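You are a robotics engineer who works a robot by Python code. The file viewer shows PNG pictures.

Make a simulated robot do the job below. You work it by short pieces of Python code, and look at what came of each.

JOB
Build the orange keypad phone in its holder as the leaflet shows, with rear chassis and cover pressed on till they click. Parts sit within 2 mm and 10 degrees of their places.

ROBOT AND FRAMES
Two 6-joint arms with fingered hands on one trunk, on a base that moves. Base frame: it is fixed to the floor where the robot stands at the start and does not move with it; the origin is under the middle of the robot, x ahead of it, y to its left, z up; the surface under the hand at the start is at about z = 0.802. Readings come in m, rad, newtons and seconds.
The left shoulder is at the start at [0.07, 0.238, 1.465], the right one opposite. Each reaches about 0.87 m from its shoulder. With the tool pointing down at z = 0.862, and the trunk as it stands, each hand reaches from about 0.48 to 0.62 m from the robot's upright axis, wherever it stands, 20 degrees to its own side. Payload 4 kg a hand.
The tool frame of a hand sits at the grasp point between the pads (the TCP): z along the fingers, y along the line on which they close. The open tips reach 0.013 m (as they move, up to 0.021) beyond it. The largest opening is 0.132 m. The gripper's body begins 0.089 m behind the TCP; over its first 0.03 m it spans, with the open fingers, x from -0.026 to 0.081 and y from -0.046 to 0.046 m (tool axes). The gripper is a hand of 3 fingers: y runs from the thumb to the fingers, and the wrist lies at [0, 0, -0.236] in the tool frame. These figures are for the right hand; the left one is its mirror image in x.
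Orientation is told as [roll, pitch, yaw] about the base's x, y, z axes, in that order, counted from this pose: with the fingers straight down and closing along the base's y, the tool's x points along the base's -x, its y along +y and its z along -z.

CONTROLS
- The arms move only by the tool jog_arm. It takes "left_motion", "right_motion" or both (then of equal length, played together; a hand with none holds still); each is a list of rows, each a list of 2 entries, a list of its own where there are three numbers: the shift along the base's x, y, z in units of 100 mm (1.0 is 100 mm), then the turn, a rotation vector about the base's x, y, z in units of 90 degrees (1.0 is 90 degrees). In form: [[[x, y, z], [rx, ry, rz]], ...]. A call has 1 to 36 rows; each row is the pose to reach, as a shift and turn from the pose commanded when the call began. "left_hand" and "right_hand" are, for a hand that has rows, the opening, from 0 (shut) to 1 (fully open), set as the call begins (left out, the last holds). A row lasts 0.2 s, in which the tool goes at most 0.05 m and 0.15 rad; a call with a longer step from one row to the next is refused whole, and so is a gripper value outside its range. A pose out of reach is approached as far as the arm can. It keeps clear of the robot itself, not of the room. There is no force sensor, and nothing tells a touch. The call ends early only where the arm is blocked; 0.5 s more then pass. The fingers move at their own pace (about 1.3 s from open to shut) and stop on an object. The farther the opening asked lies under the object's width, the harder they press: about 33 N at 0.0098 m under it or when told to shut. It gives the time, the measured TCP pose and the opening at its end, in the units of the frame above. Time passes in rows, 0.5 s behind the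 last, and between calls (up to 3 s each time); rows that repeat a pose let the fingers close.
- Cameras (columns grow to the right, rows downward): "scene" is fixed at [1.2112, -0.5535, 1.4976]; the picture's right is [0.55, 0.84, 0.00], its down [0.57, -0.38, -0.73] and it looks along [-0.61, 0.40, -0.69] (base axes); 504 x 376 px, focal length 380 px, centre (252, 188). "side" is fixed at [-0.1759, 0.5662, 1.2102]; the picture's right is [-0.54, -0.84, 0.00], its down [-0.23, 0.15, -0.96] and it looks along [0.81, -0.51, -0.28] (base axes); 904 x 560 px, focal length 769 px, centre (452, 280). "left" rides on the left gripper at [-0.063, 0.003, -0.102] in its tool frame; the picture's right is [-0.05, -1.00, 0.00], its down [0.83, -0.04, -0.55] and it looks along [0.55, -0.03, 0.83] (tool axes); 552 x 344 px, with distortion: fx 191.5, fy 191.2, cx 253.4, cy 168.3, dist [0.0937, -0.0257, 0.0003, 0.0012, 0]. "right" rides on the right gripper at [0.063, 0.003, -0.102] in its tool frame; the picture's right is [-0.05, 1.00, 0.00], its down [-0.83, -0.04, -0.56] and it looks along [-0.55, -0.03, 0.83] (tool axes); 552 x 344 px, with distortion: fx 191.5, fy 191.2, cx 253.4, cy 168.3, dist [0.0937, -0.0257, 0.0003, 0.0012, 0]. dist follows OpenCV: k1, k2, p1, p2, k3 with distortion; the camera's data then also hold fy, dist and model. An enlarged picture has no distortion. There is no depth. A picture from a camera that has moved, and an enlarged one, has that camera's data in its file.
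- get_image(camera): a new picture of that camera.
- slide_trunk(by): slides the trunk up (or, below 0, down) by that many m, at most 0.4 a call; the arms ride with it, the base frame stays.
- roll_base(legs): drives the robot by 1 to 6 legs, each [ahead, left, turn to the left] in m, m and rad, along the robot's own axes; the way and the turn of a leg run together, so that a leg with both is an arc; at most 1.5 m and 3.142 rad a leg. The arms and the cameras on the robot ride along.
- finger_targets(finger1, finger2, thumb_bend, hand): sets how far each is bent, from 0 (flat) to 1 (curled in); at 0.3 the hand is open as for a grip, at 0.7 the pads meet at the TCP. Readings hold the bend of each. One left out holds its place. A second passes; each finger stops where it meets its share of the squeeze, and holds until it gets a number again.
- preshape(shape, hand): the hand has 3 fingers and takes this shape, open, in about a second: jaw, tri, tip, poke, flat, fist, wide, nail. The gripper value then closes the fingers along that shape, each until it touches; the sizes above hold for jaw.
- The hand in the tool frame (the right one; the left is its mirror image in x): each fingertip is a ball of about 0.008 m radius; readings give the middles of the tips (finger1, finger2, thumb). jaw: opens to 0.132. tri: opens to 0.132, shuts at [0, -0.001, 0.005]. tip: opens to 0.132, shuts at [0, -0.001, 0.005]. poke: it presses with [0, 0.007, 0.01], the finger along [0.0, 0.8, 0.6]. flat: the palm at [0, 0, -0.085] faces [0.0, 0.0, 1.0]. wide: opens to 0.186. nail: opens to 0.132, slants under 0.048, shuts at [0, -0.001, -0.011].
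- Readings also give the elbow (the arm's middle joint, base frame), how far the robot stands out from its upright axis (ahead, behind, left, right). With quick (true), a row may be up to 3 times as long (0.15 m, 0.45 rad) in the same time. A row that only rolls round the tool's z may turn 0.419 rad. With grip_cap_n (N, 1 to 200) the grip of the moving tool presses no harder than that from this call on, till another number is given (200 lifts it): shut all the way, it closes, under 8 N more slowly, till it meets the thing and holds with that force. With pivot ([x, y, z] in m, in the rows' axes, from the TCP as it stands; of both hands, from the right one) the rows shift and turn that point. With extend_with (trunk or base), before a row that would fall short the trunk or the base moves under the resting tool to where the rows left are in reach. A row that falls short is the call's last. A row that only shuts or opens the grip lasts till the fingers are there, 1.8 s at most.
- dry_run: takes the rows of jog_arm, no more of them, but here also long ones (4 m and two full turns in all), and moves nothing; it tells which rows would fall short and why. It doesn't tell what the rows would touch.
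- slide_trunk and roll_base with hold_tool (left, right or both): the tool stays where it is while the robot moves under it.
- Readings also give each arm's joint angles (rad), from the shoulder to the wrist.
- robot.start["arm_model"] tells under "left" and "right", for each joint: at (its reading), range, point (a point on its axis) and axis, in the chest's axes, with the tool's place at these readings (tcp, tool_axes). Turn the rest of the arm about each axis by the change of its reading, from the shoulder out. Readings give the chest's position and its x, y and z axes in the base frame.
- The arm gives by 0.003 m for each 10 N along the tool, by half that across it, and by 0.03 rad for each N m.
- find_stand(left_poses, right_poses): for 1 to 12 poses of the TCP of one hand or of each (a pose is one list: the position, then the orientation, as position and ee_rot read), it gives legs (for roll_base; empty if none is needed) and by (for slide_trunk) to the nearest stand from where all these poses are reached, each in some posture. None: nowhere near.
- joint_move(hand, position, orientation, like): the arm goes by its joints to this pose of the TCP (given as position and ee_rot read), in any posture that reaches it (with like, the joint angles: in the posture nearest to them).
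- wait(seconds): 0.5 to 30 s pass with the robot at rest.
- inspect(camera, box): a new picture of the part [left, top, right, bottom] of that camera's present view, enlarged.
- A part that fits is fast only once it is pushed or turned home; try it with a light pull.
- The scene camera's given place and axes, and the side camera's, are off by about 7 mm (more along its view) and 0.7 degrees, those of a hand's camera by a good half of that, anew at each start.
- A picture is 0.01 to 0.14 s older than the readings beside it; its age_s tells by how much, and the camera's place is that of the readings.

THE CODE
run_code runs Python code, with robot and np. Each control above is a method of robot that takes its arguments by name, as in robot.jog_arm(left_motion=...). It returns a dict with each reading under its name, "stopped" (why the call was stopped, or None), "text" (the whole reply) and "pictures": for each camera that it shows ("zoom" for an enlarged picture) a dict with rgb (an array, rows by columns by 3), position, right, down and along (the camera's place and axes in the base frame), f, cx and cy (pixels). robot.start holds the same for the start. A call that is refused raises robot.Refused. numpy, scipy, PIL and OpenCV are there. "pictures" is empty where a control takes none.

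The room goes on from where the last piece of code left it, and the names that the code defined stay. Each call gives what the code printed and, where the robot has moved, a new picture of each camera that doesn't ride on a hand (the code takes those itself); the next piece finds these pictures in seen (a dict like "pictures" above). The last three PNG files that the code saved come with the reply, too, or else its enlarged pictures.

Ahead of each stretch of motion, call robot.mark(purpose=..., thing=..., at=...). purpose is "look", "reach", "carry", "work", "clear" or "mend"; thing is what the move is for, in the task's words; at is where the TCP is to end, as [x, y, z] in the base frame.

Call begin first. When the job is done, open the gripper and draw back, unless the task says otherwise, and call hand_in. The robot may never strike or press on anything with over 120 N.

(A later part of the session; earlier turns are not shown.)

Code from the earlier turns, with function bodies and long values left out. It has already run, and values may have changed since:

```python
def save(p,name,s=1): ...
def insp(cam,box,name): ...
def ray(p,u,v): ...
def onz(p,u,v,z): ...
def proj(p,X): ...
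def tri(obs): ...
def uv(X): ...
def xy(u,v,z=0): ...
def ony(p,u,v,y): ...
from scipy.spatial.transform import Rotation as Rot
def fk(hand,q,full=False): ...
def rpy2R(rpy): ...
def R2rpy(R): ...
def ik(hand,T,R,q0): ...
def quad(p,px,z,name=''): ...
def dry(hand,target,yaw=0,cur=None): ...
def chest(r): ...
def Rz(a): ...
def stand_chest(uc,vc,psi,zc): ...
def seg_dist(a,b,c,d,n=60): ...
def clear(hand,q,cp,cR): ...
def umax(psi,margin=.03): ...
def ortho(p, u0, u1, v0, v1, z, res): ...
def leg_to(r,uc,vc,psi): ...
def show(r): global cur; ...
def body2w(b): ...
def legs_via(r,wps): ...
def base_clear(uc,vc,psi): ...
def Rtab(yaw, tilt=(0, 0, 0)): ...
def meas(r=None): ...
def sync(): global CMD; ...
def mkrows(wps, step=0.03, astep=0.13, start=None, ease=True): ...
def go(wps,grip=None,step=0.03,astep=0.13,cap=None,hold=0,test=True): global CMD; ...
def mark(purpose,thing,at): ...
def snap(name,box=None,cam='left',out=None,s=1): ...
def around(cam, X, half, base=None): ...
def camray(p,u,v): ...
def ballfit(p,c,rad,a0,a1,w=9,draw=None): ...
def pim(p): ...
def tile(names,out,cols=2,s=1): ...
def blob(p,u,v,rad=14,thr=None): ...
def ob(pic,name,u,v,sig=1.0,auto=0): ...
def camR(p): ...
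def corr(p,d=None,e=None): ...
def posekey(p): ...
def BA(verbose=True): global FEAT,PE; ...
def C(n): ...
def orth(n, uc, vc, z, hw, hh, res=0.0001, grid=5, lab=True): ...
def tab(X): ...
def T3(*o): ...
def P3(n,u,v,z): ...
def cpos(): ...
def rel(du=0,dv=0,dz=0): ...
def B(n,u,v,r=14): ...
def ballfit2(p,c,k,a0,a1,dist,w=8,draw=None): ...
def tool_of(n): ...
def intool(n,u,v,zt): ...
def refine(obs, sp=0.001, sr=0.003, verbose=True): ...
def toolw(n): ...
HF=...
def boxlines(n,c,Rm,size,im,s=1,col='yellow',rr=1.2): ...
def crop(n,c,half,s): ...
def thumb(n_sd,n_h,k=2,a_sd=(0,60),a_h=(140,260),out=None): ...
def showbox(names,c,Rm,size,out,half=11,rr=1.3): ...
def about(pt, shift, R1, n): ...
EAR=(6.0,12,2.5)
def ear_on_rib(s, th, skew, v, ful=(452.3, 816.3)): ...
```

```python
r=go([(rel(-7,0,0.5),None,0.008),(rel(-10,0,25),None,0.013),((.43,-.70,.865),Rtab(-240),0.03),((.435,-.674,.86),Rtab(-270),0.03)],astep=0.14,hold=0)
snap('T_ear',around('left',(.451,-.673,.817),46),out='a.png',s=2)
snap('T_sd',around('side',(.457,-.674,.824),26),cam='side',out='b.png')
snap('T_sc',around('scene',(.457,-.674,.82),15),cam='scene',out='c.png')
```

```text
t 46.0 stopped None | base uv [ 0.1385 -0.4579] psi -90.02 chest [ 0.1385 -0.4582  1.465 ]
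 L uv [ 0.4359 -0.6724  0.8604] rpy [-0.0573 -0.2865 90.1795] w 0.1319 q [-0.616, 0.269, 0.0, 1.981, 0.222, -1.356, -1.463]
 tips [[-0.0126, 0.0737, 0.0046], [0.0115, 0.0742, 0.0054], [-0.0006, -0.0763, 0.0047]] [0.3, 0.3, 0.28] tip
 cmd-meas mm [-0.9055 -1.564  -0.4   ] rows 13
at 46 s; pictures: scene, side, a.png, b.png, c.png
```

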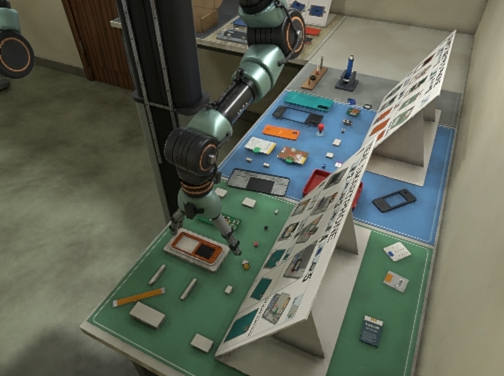

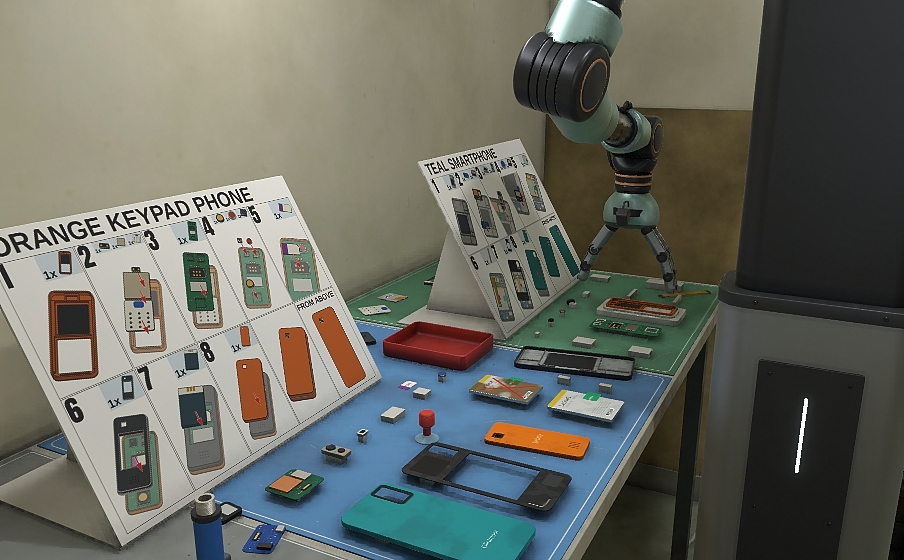

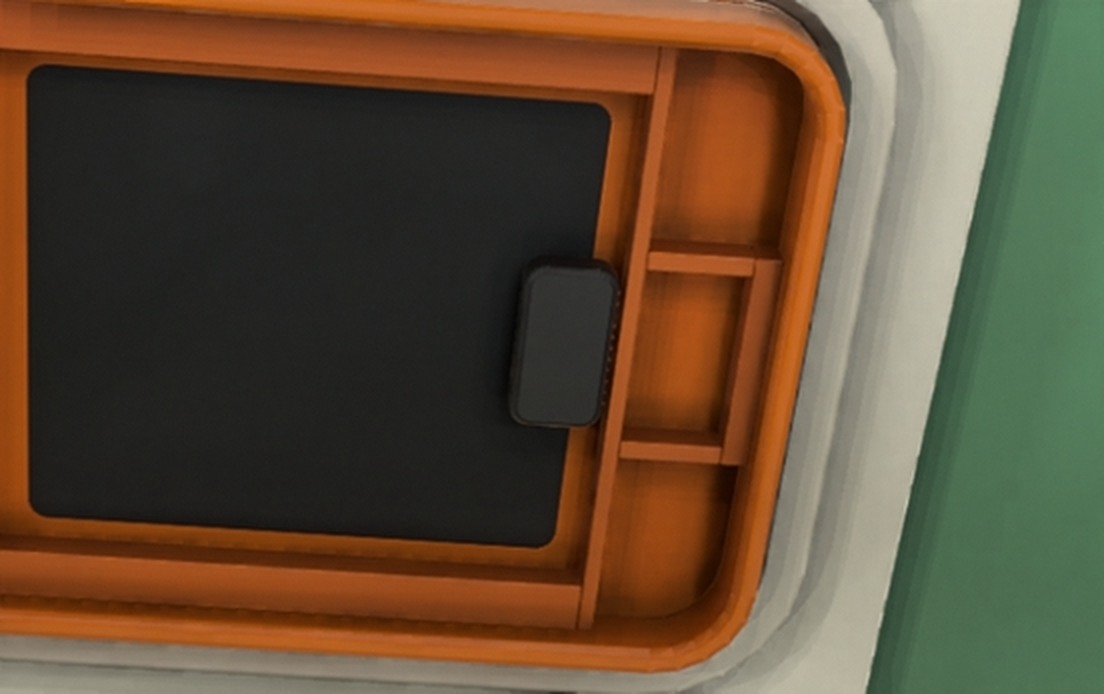

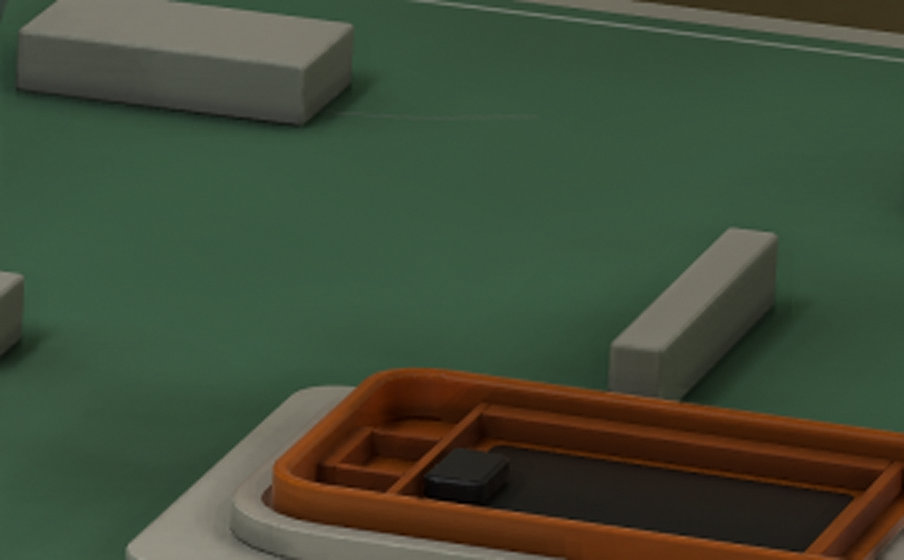

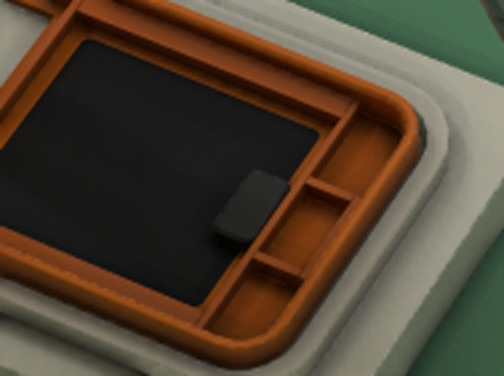

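```python
def toast(w,t,h,mu,over,vx=0.0,drop=0.0,T=0.25,dt=2e-5):
    # 2D slab on a block whose edge is at x=0, top at z=h; mm, s
    g=9810; I=(w*w+t*t)/12; x=np.array([over,h+t/2+drop]); v=np.array([vx,0.]); a=0.;om=0.; k=g/0.02; c=2*np.sqrt(k)*0.7
    cs=np.array([[w/2,t/2],[-w/2,t/2],[-w/2,-t/2],[w/2,-t/2]])
    for i in range(int(T/dt)):
        ca,sa=np.cos(a),np.sin(a); F=np.array([0,-g]); M=0.; con=[]
        for cx,cz in cs:
            rx,rz=ca*cx-sa*cz,sa*cx+ca*cz; px,pz=x[0]+rx,x[1]+rz
            if pz<0: con.append((rx,rz,0,1,-pz))
            if px<0 and pz<h:
                con.append((rx,rz,0,1,h-pz) if h-pz<-px else (rx,rz,1,0,-px))
        ex,ez=-x[0],h-x[1]; lx,lz=ca*ex+sa*ez,-sa*ex+ca*ez
        if abs(lx)<w/2 and abs(lz)<t/2:
            if t/2-abs(lz)<w/2-abs(lx): s=-np.sign(lz); con.append((ex,ez,-sa*s,ca*s,t/2-abs(lz)))
            else: s=-np.sign(lx); con.append((ex,ez,ca*s,sa*s,w/2-abs(lx)))
        for rx,rz,nx,nz,d in con:
            ux,uz=v[0]-om*rz,v[1]+om*rx; N=max(0,k*d-c*(ux*nx+uz*nz)); ut=-ux*nz+uz*nx; Tf=-mu*N*np.tanh(ut/3)
            fx,fz=N*nx-Tf*nz,N*nz+Tf*nx; F=F+[fx,fz]; M+=rx*fz-rz*fx
        v+=F*dt; om+=M/I*dt; x+=v*dt; a+=om*dt
    return int(round(-np.degrees(a))),round(x[0],1)
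for h in (8,10,17):
    for mu in (.2,.4,.8):
        print(h,mu,'long axis',[toast(6.1,2.5,h,mu,o,dt=5e-5) for o in (.15,.6,1.3)],'endwise',[toast(12,2.5,h,mu,o,dt=5e-5) for o in (.3,1.5)])
```

```text
8 0.2 long axis [(90, np.float64(2.6)), (180, np.float64(6.1)), (90, np.float64(2.0))] endwise [(57, np.float64(3.0)), (51, np.float64(3.7))]
8 0.4 long axis [(180, np.float64(5.8)), (180, np.float64(5.7)), (90, np.float64(2.0))] endwise [(180, np.float64(11.6)), (63, np.float64(2.5))]
8 0.8 long axis [(180, np.float64(5.8)), (180, np.float64(5.9)), (180, np.float64(5.9))] endwise [(180, np.float64(10.1)), (180, np.float64(11.8))]
10 0.2 long axis [(180, np.float64(6.6)), (180, np.float64(7.3)), (180, np.float64(6.7))] endwise [(180, np.float64(12.3)), (180, np.float64(12.2))]
10 0.4 long axis [(180, np.float64(6.4)), (180, np.float64(7.4)), (180, np.float64(6.0))] endwise [(180, np.float64(10.9)), (180, np.float64(11.2))]
10 0.8 long axis [(180, np.float64(6.7)), (180, np.float64(6.6)), (180, np.float64(6.3))] endwise [(180, np.float64(8.8)), (180, np.float64(10.0))]
17 0.2 long axis [(180, np.float64(8.3)), (180, np.float64(4.7)), (180, np.float64(4.2))] endwise [(180, np.float64(11.0)), (180, np.float64(11.1))]
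17 0.4 long axis [(180, np.float64(4.6)), (180, np.float64(4.8)), (180, np.float64(4.0))] endwise [(180, np.float64(9.5)), (180, np.float64(10.5))]
17 0.8 long axis [(180, np.float64(5.5)), (180, np.float64(5.3)), (180, np.float64(4.8))] endwise [(180, np.float64(9.9)), (180, np.float64(10.1))]
at 46 s; pictures: none, as the robot has not moved
```

```python
mark('mend','earpiece',(.4602,-.674,.817))
r=robot.preshape(shape='nail',hand='left'); show(r)
r=go([((.452,-.675,.85),Rtab(-180),0.03),((.4602,-.675,.828),Rtab(-90),0.03),((.4602,-.675,.8165),Rtab(-90),0.006)],grip=0.30,astep=0.145,hold=1,cap=5)
snap('U_ear',around('left',(.445,-.674,.817),46),out='a.png',s=2)
snap('U_sd',around('side',(.447,-.674,.821),26),cam='side',out='b.png')
snap('U_sc',around('scene',(.447,-.674,.82),15),cam='scene',out='c.png')
```

```text
t 46.9 stopped None | base uv [ 0.1385 -0.4579] psi -90.02 chest [ 0.1384 -0.4585  1.465 ]
 L uv [ 0.4357 -0.6726  0.8604] rpy [ 0.     -0.2865 90.2941] w 0.1319 q [-0.616, 0.267, 0.0, 1.981, 0.222, -1.358, -1.459]
 tips [[-0.0126, 0.0737, 0.0046], [0.0115, 0.0742, 0.0054], [-0.0006, -0.0763, 0.0047]] [0.3, 0.3, 0.28] nail
t 52.1 stopped None | base uv [ 0.1385 -0.4579] psi -90.02 chest [ 0.1386 -0.4586  1.465 ]
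 L uv [ 0.4611 -0.6726  0.8176] rpy [ -0.1719   0.1146 -89.9584] w 0.0398 q [-0.569, 0.309, 0.0, 1.794, 0.281, -1.218, 1.641]
 tips [[-0.0119, 0.028, -0.0108], [0.0118, 0.0282, -0.0108], [-0.0003, -0.0295, -0.0123]] [0.62, 0.62, 0.44] nail
 cmd-meas mm [-0.9345 -2.3983 -1.1   ] rows 25
at 52 s; pictures: scene, side, a.png, b.png, c.png
```

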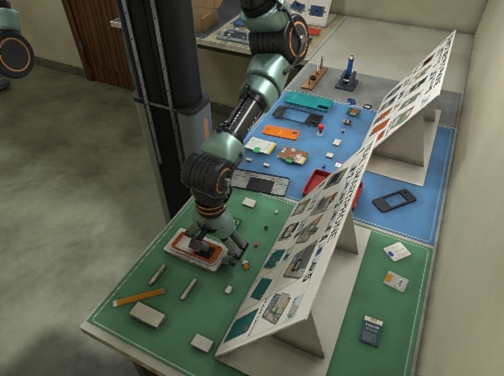

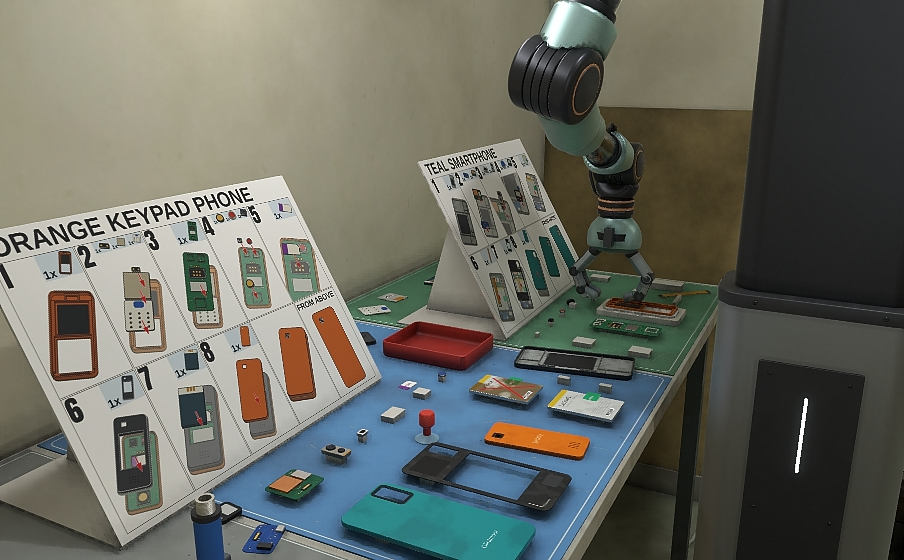

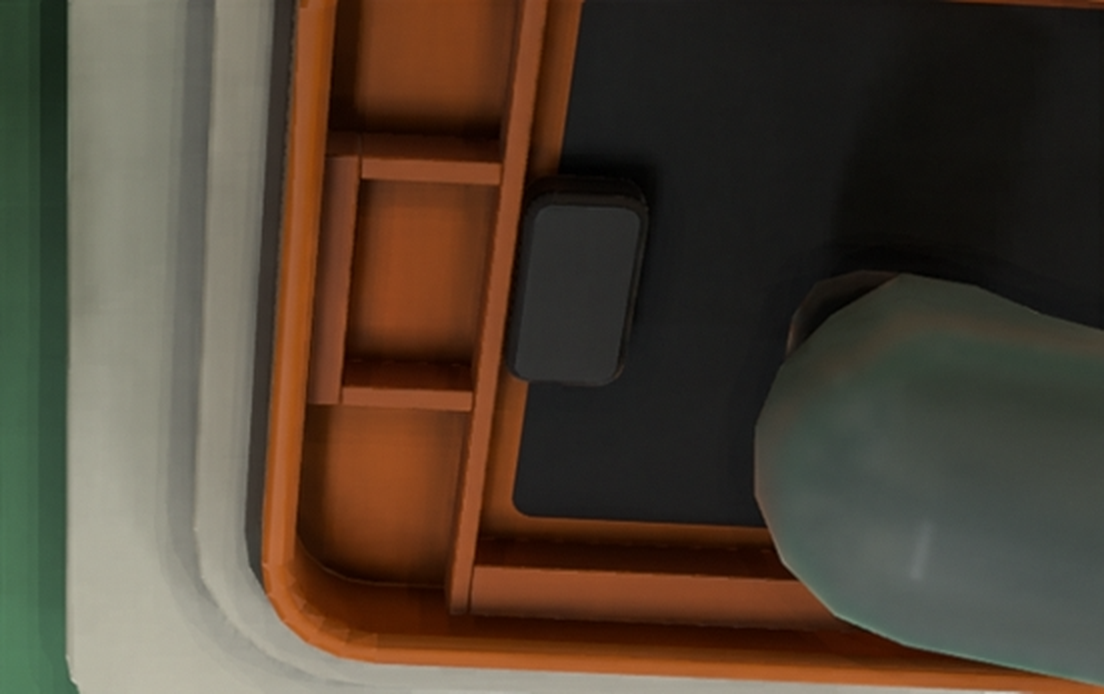

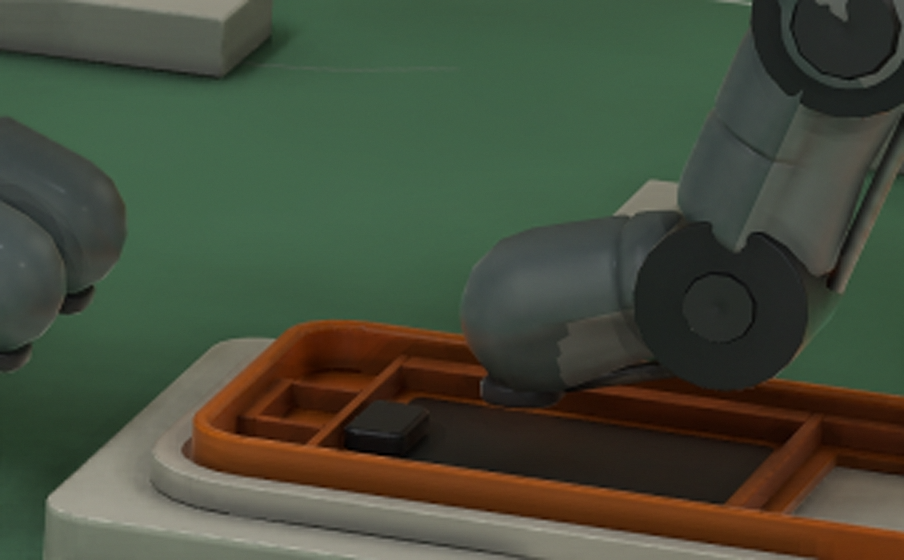

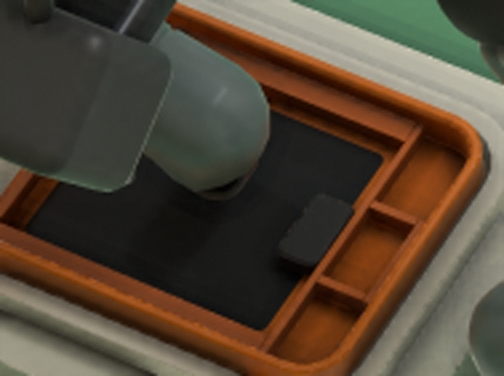

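```python
print('housing now',T3(('U_sd',403,367),('T_sc',200,316)) ,P3('U_sd',403,367,.8163),P3('S_top',388,333,.8163),P3('T_sc',301,268,.8163),P3('N_sc',299,267,.8163))
DH=np.array([.35,0,0])
refine([('U_ear',HF['q0']+DH,250,92),('U_ear',HF['q1']+DH,236.5,196),('U_ear',HF['r2']+DH,236,282)])
b=thumb('U_sd','U_ear',a_sd=(130,260),a_h=(120,215))
showbox(['U_ear','U_sd','U_sc'],(448.9,-674.2,815.0),np.eye(3),(6.2,12,2.6),'a.png')
showbox(['U_ear','U_sd','U_sc'],b+np.array([2.6,0,-9.3]),Rot.from_euler('y',4,degrees=True).as_matrix(),(8,10.5,1.2),'b.png',rr=3.2)
```

```text
housing now (array([ 452.17, -693.39,  815.88]), array([0.22, 0.22])) [ 451.99 -691.8   816.3 ] [ 452.09 -692.58  816.3 ] [ 460.56 -680.82  816.3 ] [ 460.23 -680.79  816.3 ]
pose fix [2.22 0.93 1.16] [0.06 0.01 0.22] res [-1.8 -0.4 -0.4 -0.3  2.1  0.8]
ball 2 (array([ 432.35, -673.68,  830.02]), array([0.07, 0.07])) fit 1.36 0.53 from readings [ 432.08 -673.57  830.93]
a.png tile size 440 400
b.png tile size 440 400
at 52 s; pictures: a.png, b.png
```

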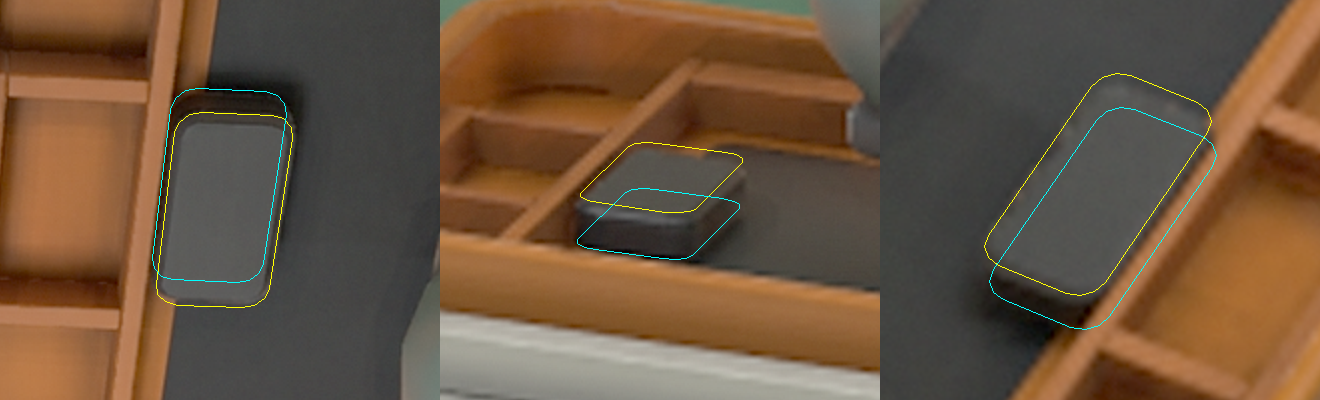

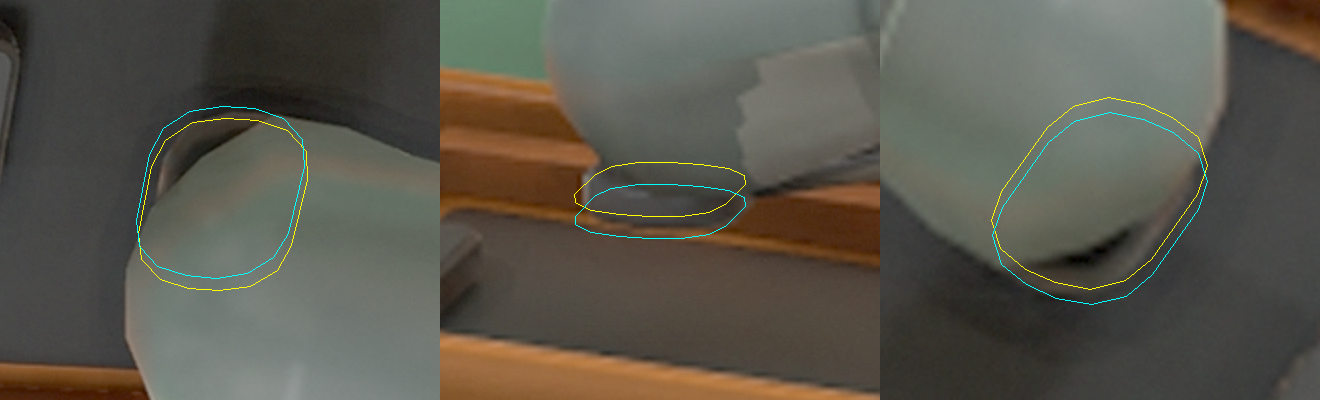

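```python
r=go([(rel(4,-0.3,-6.4),None,0.004),(rel(8.3,-0.3,-5.0),None,0.0015)],hold=1)
def three(s,X=(.447,-.674,.819),h=(46,26,15)):
    snap(s+'_ear',around('left',X,h[0]),out='a.png',s=2)
    snap(s+'_sd',around('side',X,h[1]),cam='side',out='b.png')
    snap(s+'_sc',around('scene',X,h[2]),cam='scene',out='c.png')
three('V')
```

```text
t 53.5 stopped None | base uv [ 0.1385 -0.4579] psi -90.02 chest [ 0.1386 -0.4585  1.465 ]
 L uv [ 0.4689 -0.6732  0.8125] rpy [ -0.1719   0.1719 -89.9584] w 0.0398 q [-0.564, 0.33, 0.0, 1.768, 0.302, -1.197, 1.635]
 tips [[-0.0119, 0.028, -0.0108], [0.0118, 0.0282, -0.0108], [-0.0003, -0.0295, -0.0123]] [0.62, 0.62, 0.44] nail
 cmd-meas mm [-0.3905 -2.0615 -1.    ] rows 7
at 54 s; pictures: scene, side, a.png, b.png, c.png
```

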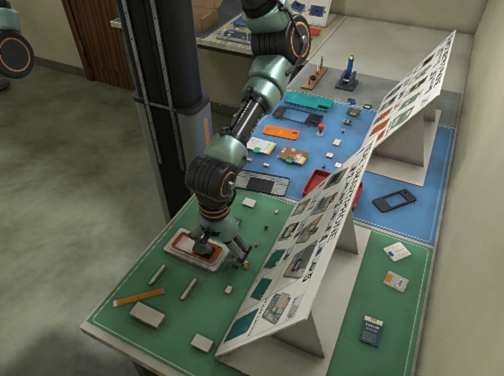

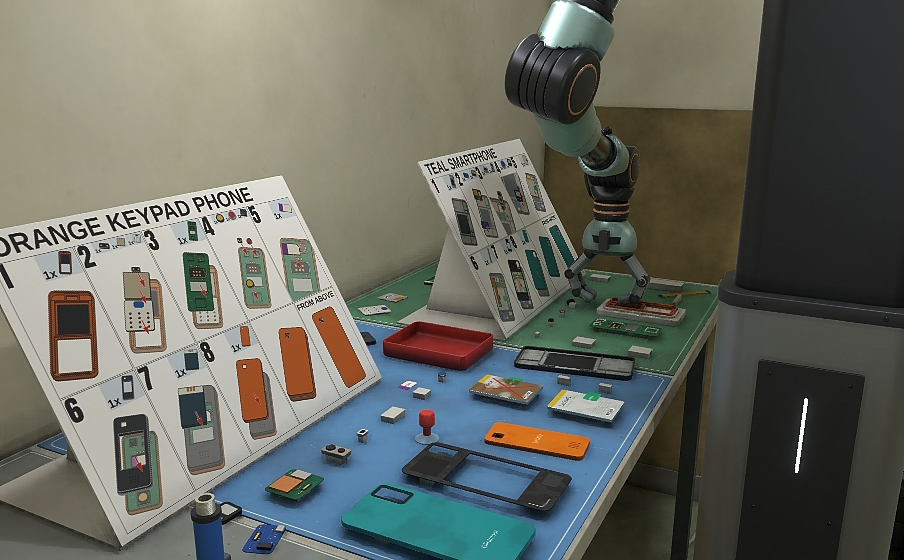

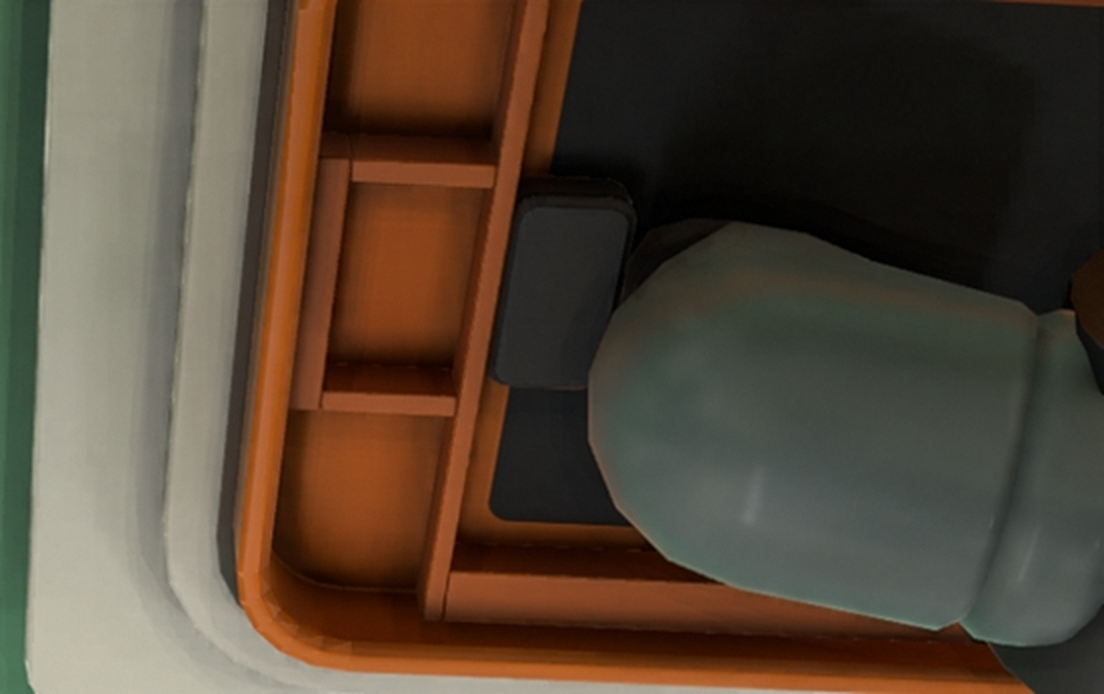

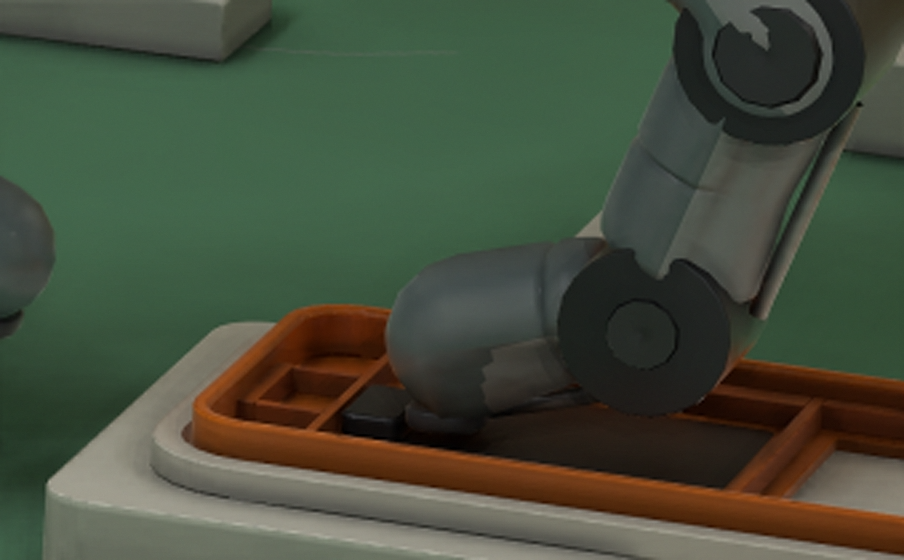

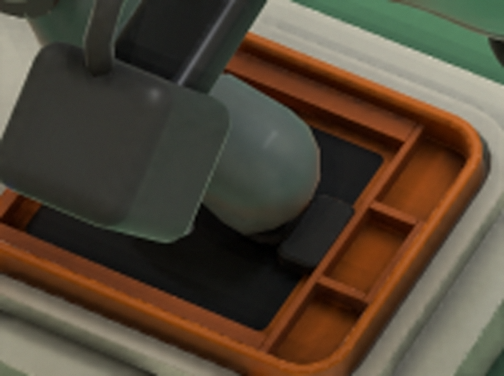

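```python
refine([('V_ear',HF['q0']+DH,247,94),('V_ear',HF['q1']+DH,228,198.5),('V_ear',HF['r2']+DH,224,285)],sp=.002)
b=thumb('V_sd','V_ear',a_sd=(130,260),a_h=(120,215))
NAIL=np.array([2.1,0,-8.6])
showbox(['V_ear','V_sd','V_sc'],(449.1,-674.1,814.75),np.eye(3),(6.2,12,2.5),'a.png')
showbox(['V_ear','V_sd','V_sc'],b+NAIL,Rot.from_euler('y',2,degrees=True).as_matrix(),(8,10,1.4),'b.png',rr=3.2)
```

```text
pose fix [0.32 0.01 0.27] [0.05 0.   0.24] res [-1.9 -0.1 -0.  -0.2  2.1  0.4]
ball 2 (array([ 439.85, -673.42,  824.45]), array([0.13, 0.13])) fit 1.13 0.49 from readings [ 439.65 -673.58  825.69]
a.png tile size 440 400
b.png tile size 440 400
at 54 s; pictures: a.png, b.png
```

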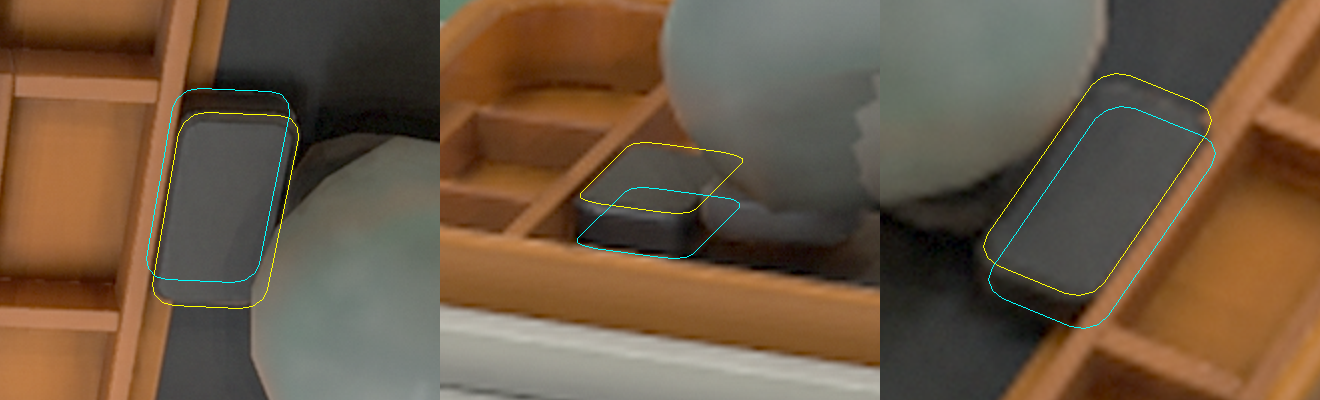

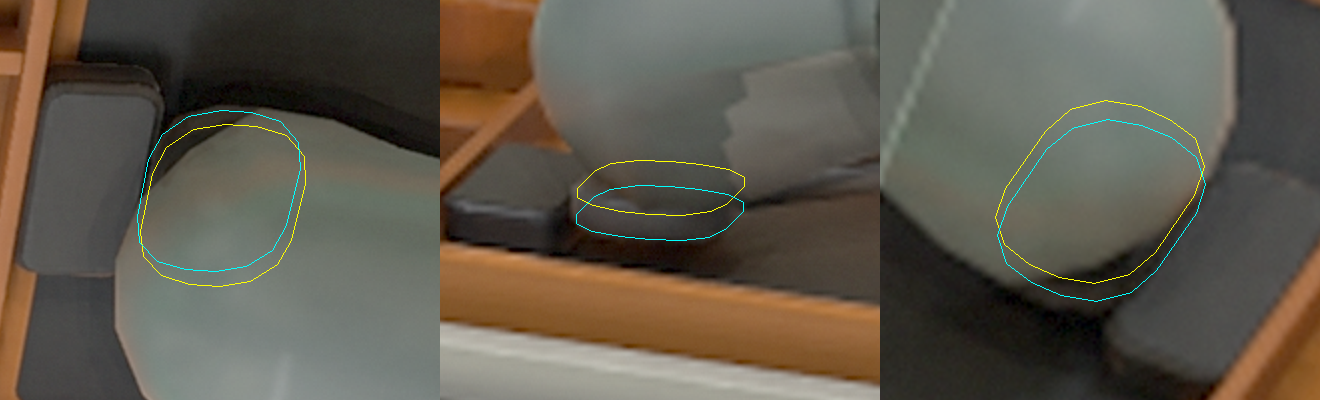

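```python
r=go([(rel(1.3,0,0),None),(rel(1.3,0,0.1),None),(rel(1.5,0,3.2),None,0.0011)],hold=1)
three('W')
```

```text
t 54.9 stopped None | base uv [ 0.1385 -0.4579] psi -90.02 chest [ 0.1386 -0.4585  1.465 ]
 L uv [ 0.4714 -0.6743  0.8158] rpy [ -0.2292   0.1146 -90.1876] w 0.0398 q [-0.567, 0.339, 0.0, 1.778, 0.309, -1.203, 1.641]
 tips [[-0.0119, 0.028, -0.0108], [0.0118, 0.0282, -0.0108], [-0.0003, -0.0295, -0.0123]] [0.62, 0.62, 0.44] nail
 cmd-meas mm [-1.4181 -1.0314 -1.1   ] rows 6
at 55 s; pictures: scene, side, a.png, b.png, c.png
```

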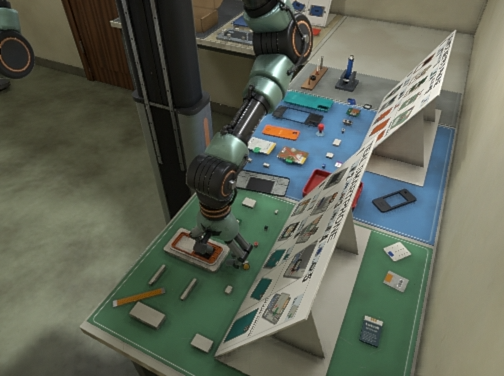

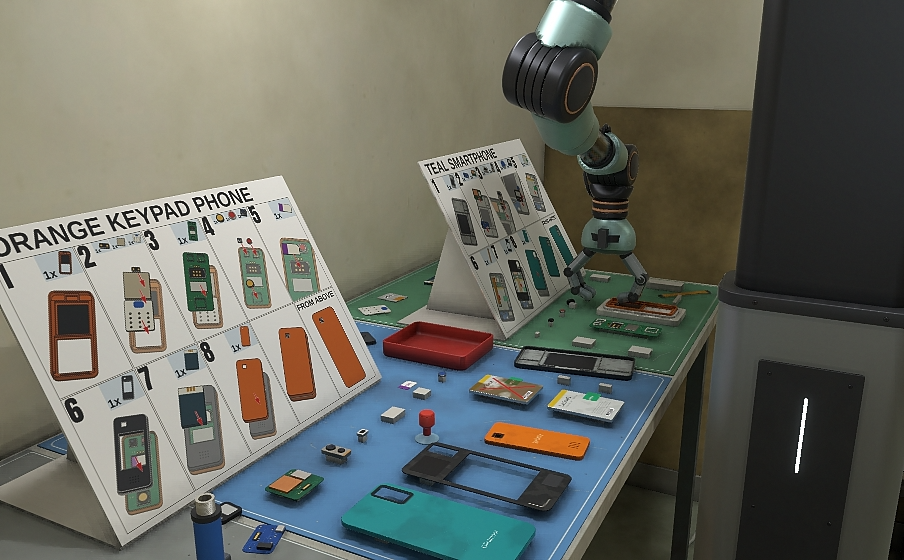

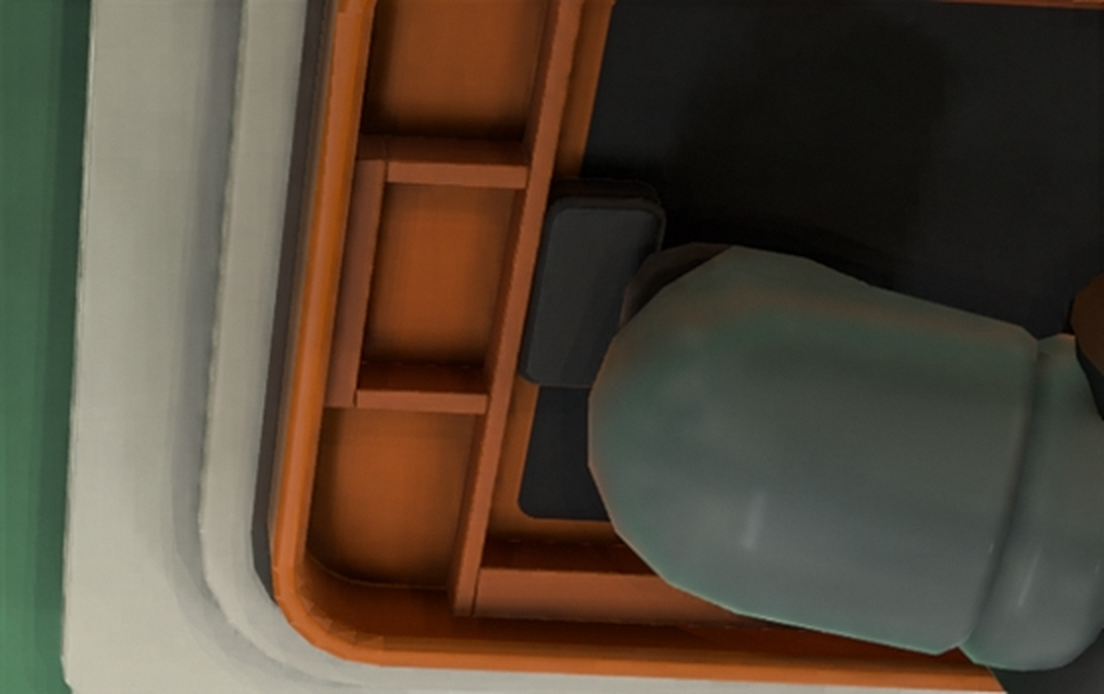

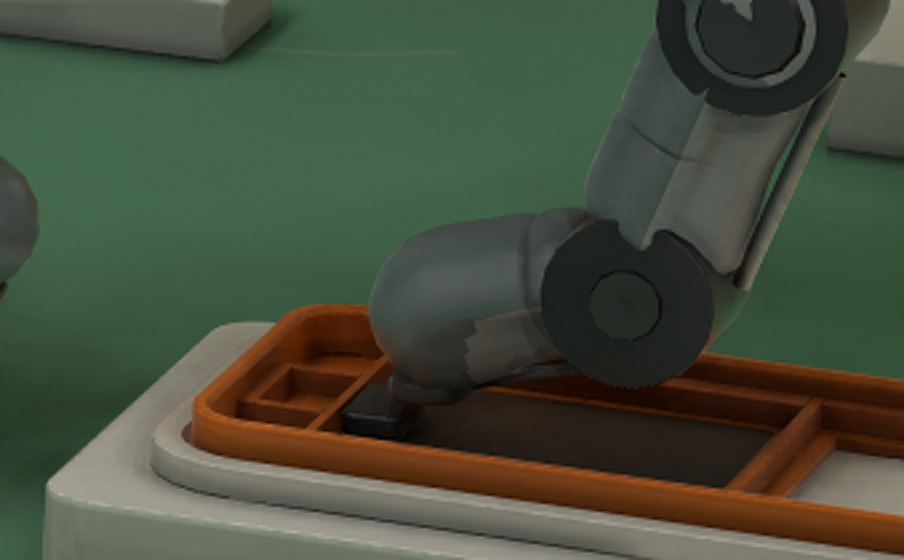

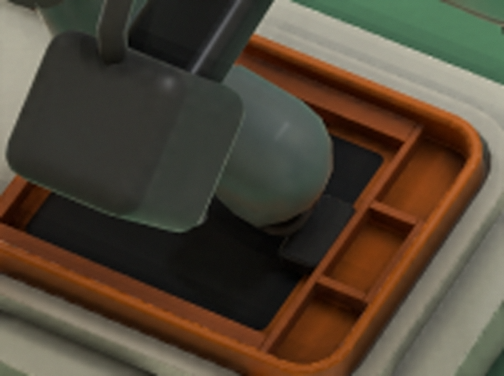

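```python
r=go([(rel(-2.8,-0.3,0),None),(rel(-2.8,-0.3,-5.0),None,0.003),(rel(0.3,-0.3,-4.8),None,0.0016)],hold=1)
three('X')
```

```text
t 56.5 stopped None | base uv [ 0.1384 -0.4578] psi -90.02 chest [ 0.1379 -0.4585  1.465 ]
 L uv [ 0.47   -0.6749  0.8096] rpy [ -0.2292   0.1146 -90.1876] w 0.0403 q [-0.557, 0.33, 0.0, 1.758, 0.305, -1.192, 1.632]
 tips [[-0.0119, 0.028, -0.0108], [0.0118, 0.0282, -0.0108], [0.0001, -0.03, -0.011]] [0.62, 0.62, 0.44] nail
 cmd-meas mm [ 0.3183 -0.6706  0.3   ] rows 6
at 57 s; pictures: scene, side, a.png, b.png, c.png
```

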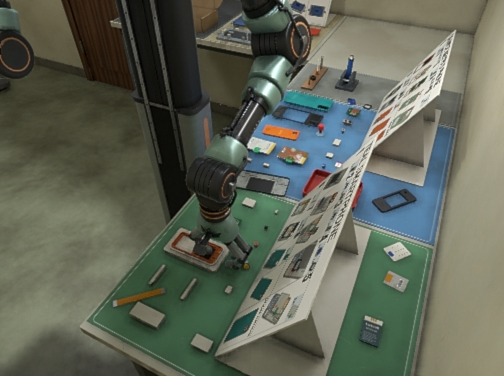

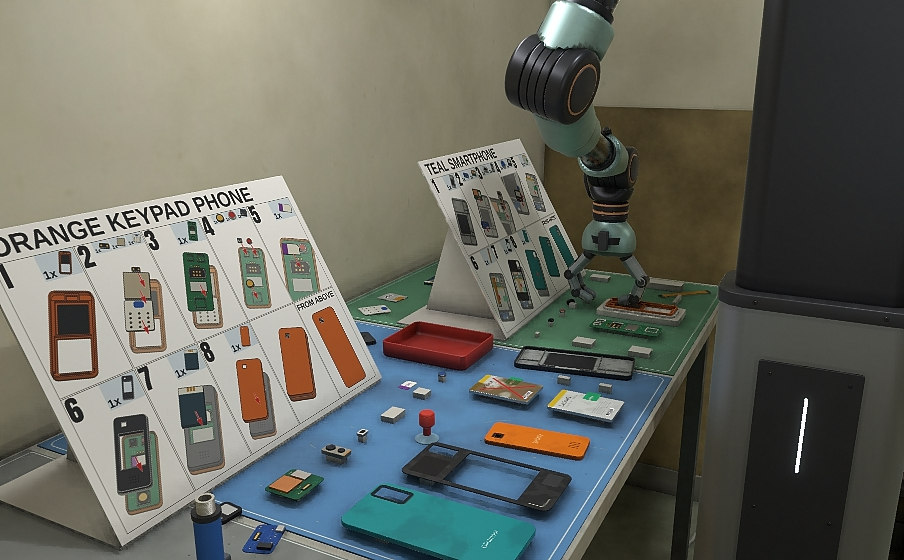

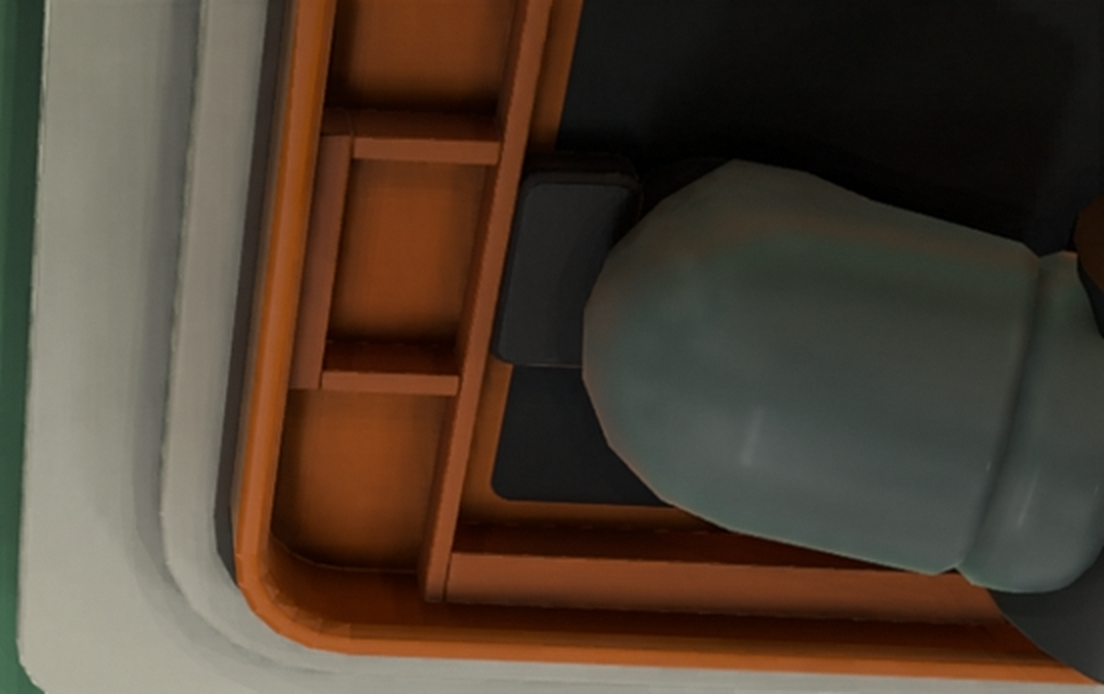

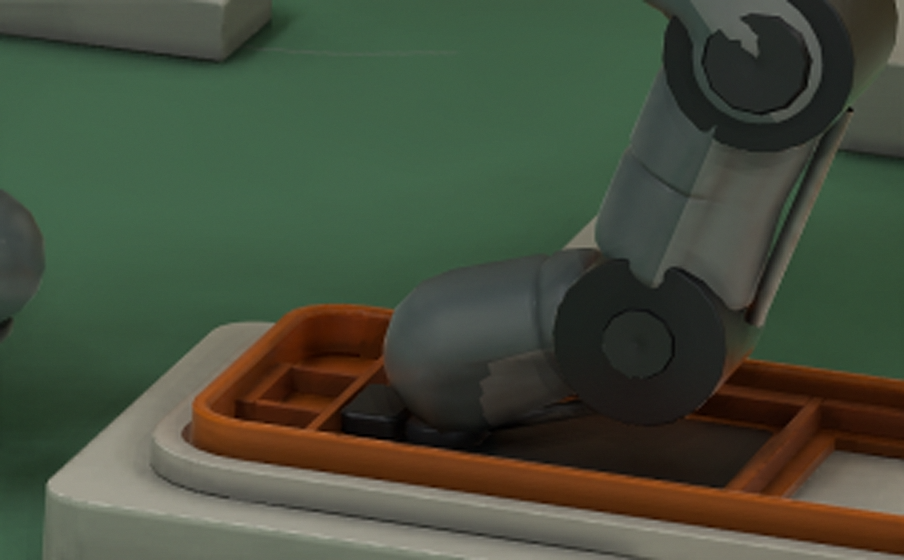

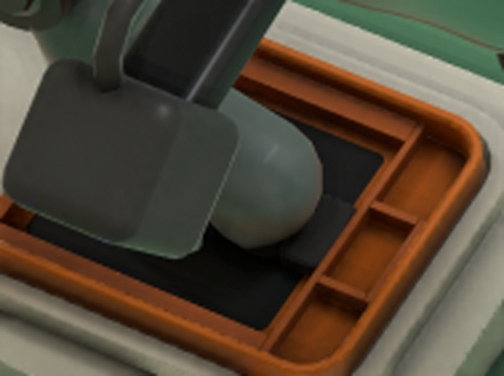

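```python
r=go([(rel(0.1,0,3.8),None)],hold=1)
three('Y')
```

```text
t 57.5 stopped None | base uv [ 0.1384 -0.4578] psi -90.02 chest [ 0.1378 -0.4578  1.4639]
 L uv [ 0.4688 -0.6736  0.8155] rpy [ -0.1719   0.2292 -90.0157] w 0.0402 q [-0.562, 0.335, 0.0, 1.772, 0.307, -1.201, 1.639]
 tips [[-0.0119, 0.028, -0.0108], [0.0118, 0.0282, -0.0108], [0.0001, -0.03, -0.011]] [0.62, 0.62, 0.45] nail
 cmd-meas mm [ 1.6271 -1.9663 -1.8   ] rows 2
at 57 s; pictures: scene, side, a.png, b.png, c.png
```

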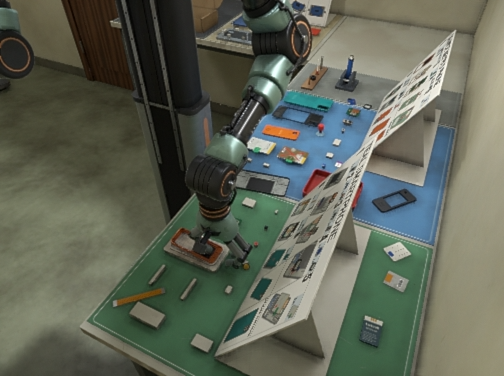

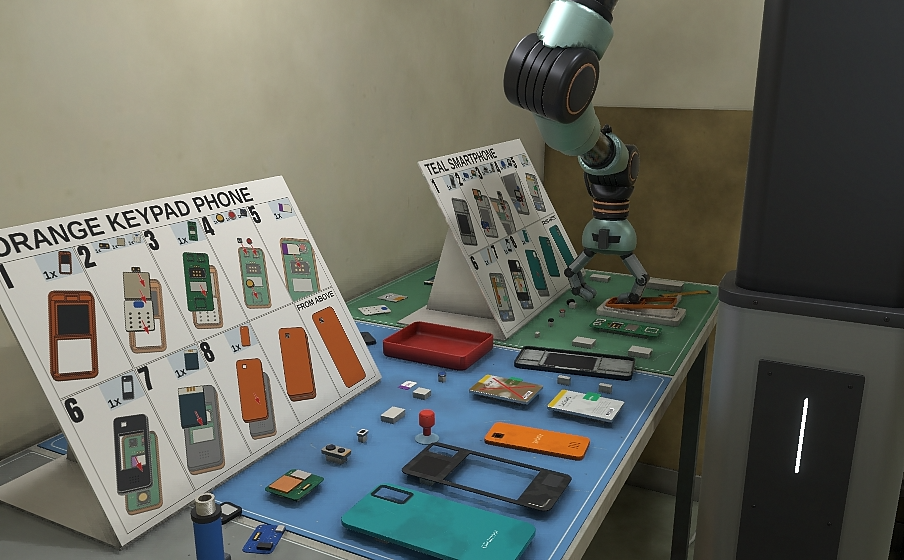

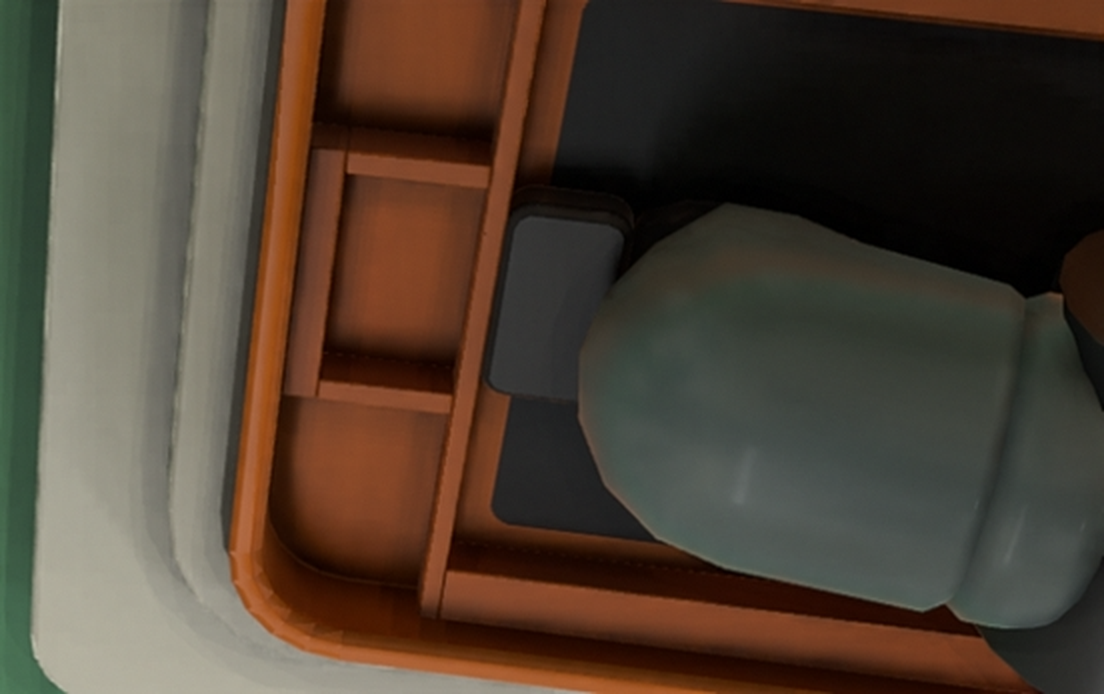

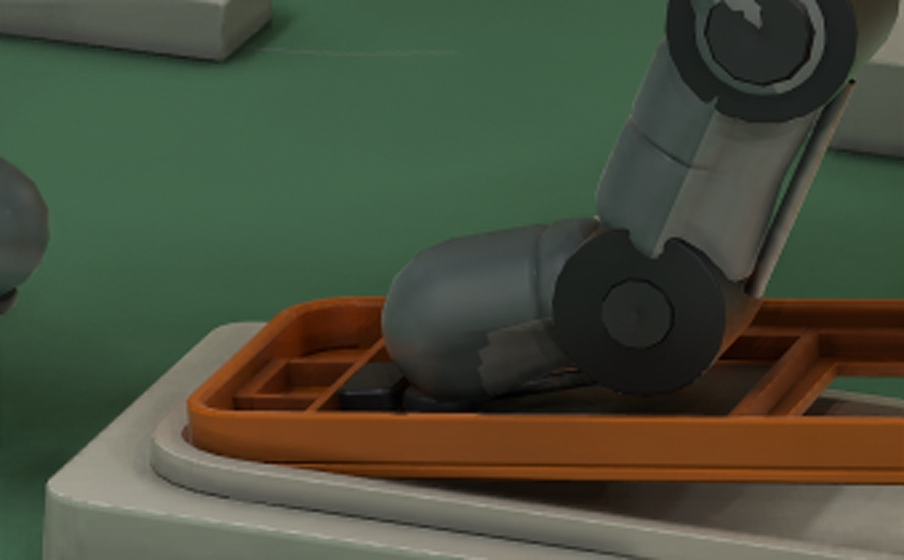

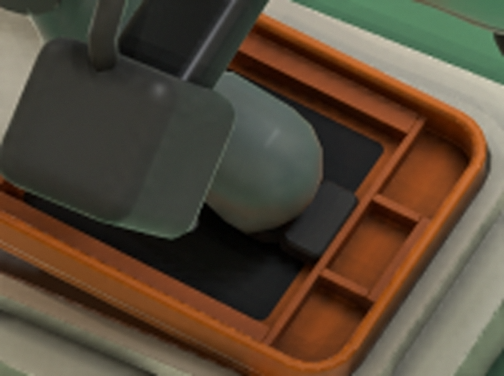

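```python
mark('mend','front housing',rel(0,0,-3.8))
r=go([(rel(-0.1,0,-3.7),None,0.0008)],hold=1)
three('Z'); snap('Z_all',around('side',(.41,-.674,.819),52),cam='side',out='b.png')
```

```text
t 58.8 stopped None | base uv [ 0.1384 -0.4578] psi -90.02 chest [ 0.1373 -0.4578  1.4639]
 L uv [ 0.4694 -0.674   0.8126] rpy [ -0.2865   0.1146 -90.0157] w 0.0397 q [-0.559, 0.33, 0.0, 1.761, 0.305, -1.194, 1.634]
 tips [[-0.0119, 0.028, -0.0108], [0.0118, 0.0282, -0.0108], [0.0005, -0.0287, -0.0118]] [0.62, 0.62, 0.45] nail
 cmd-meas mm [ 0.9246 -1.61   -2.6   ] rows 6
at 59 s; pictures: scene, side, a.png, c.png, b.png
```

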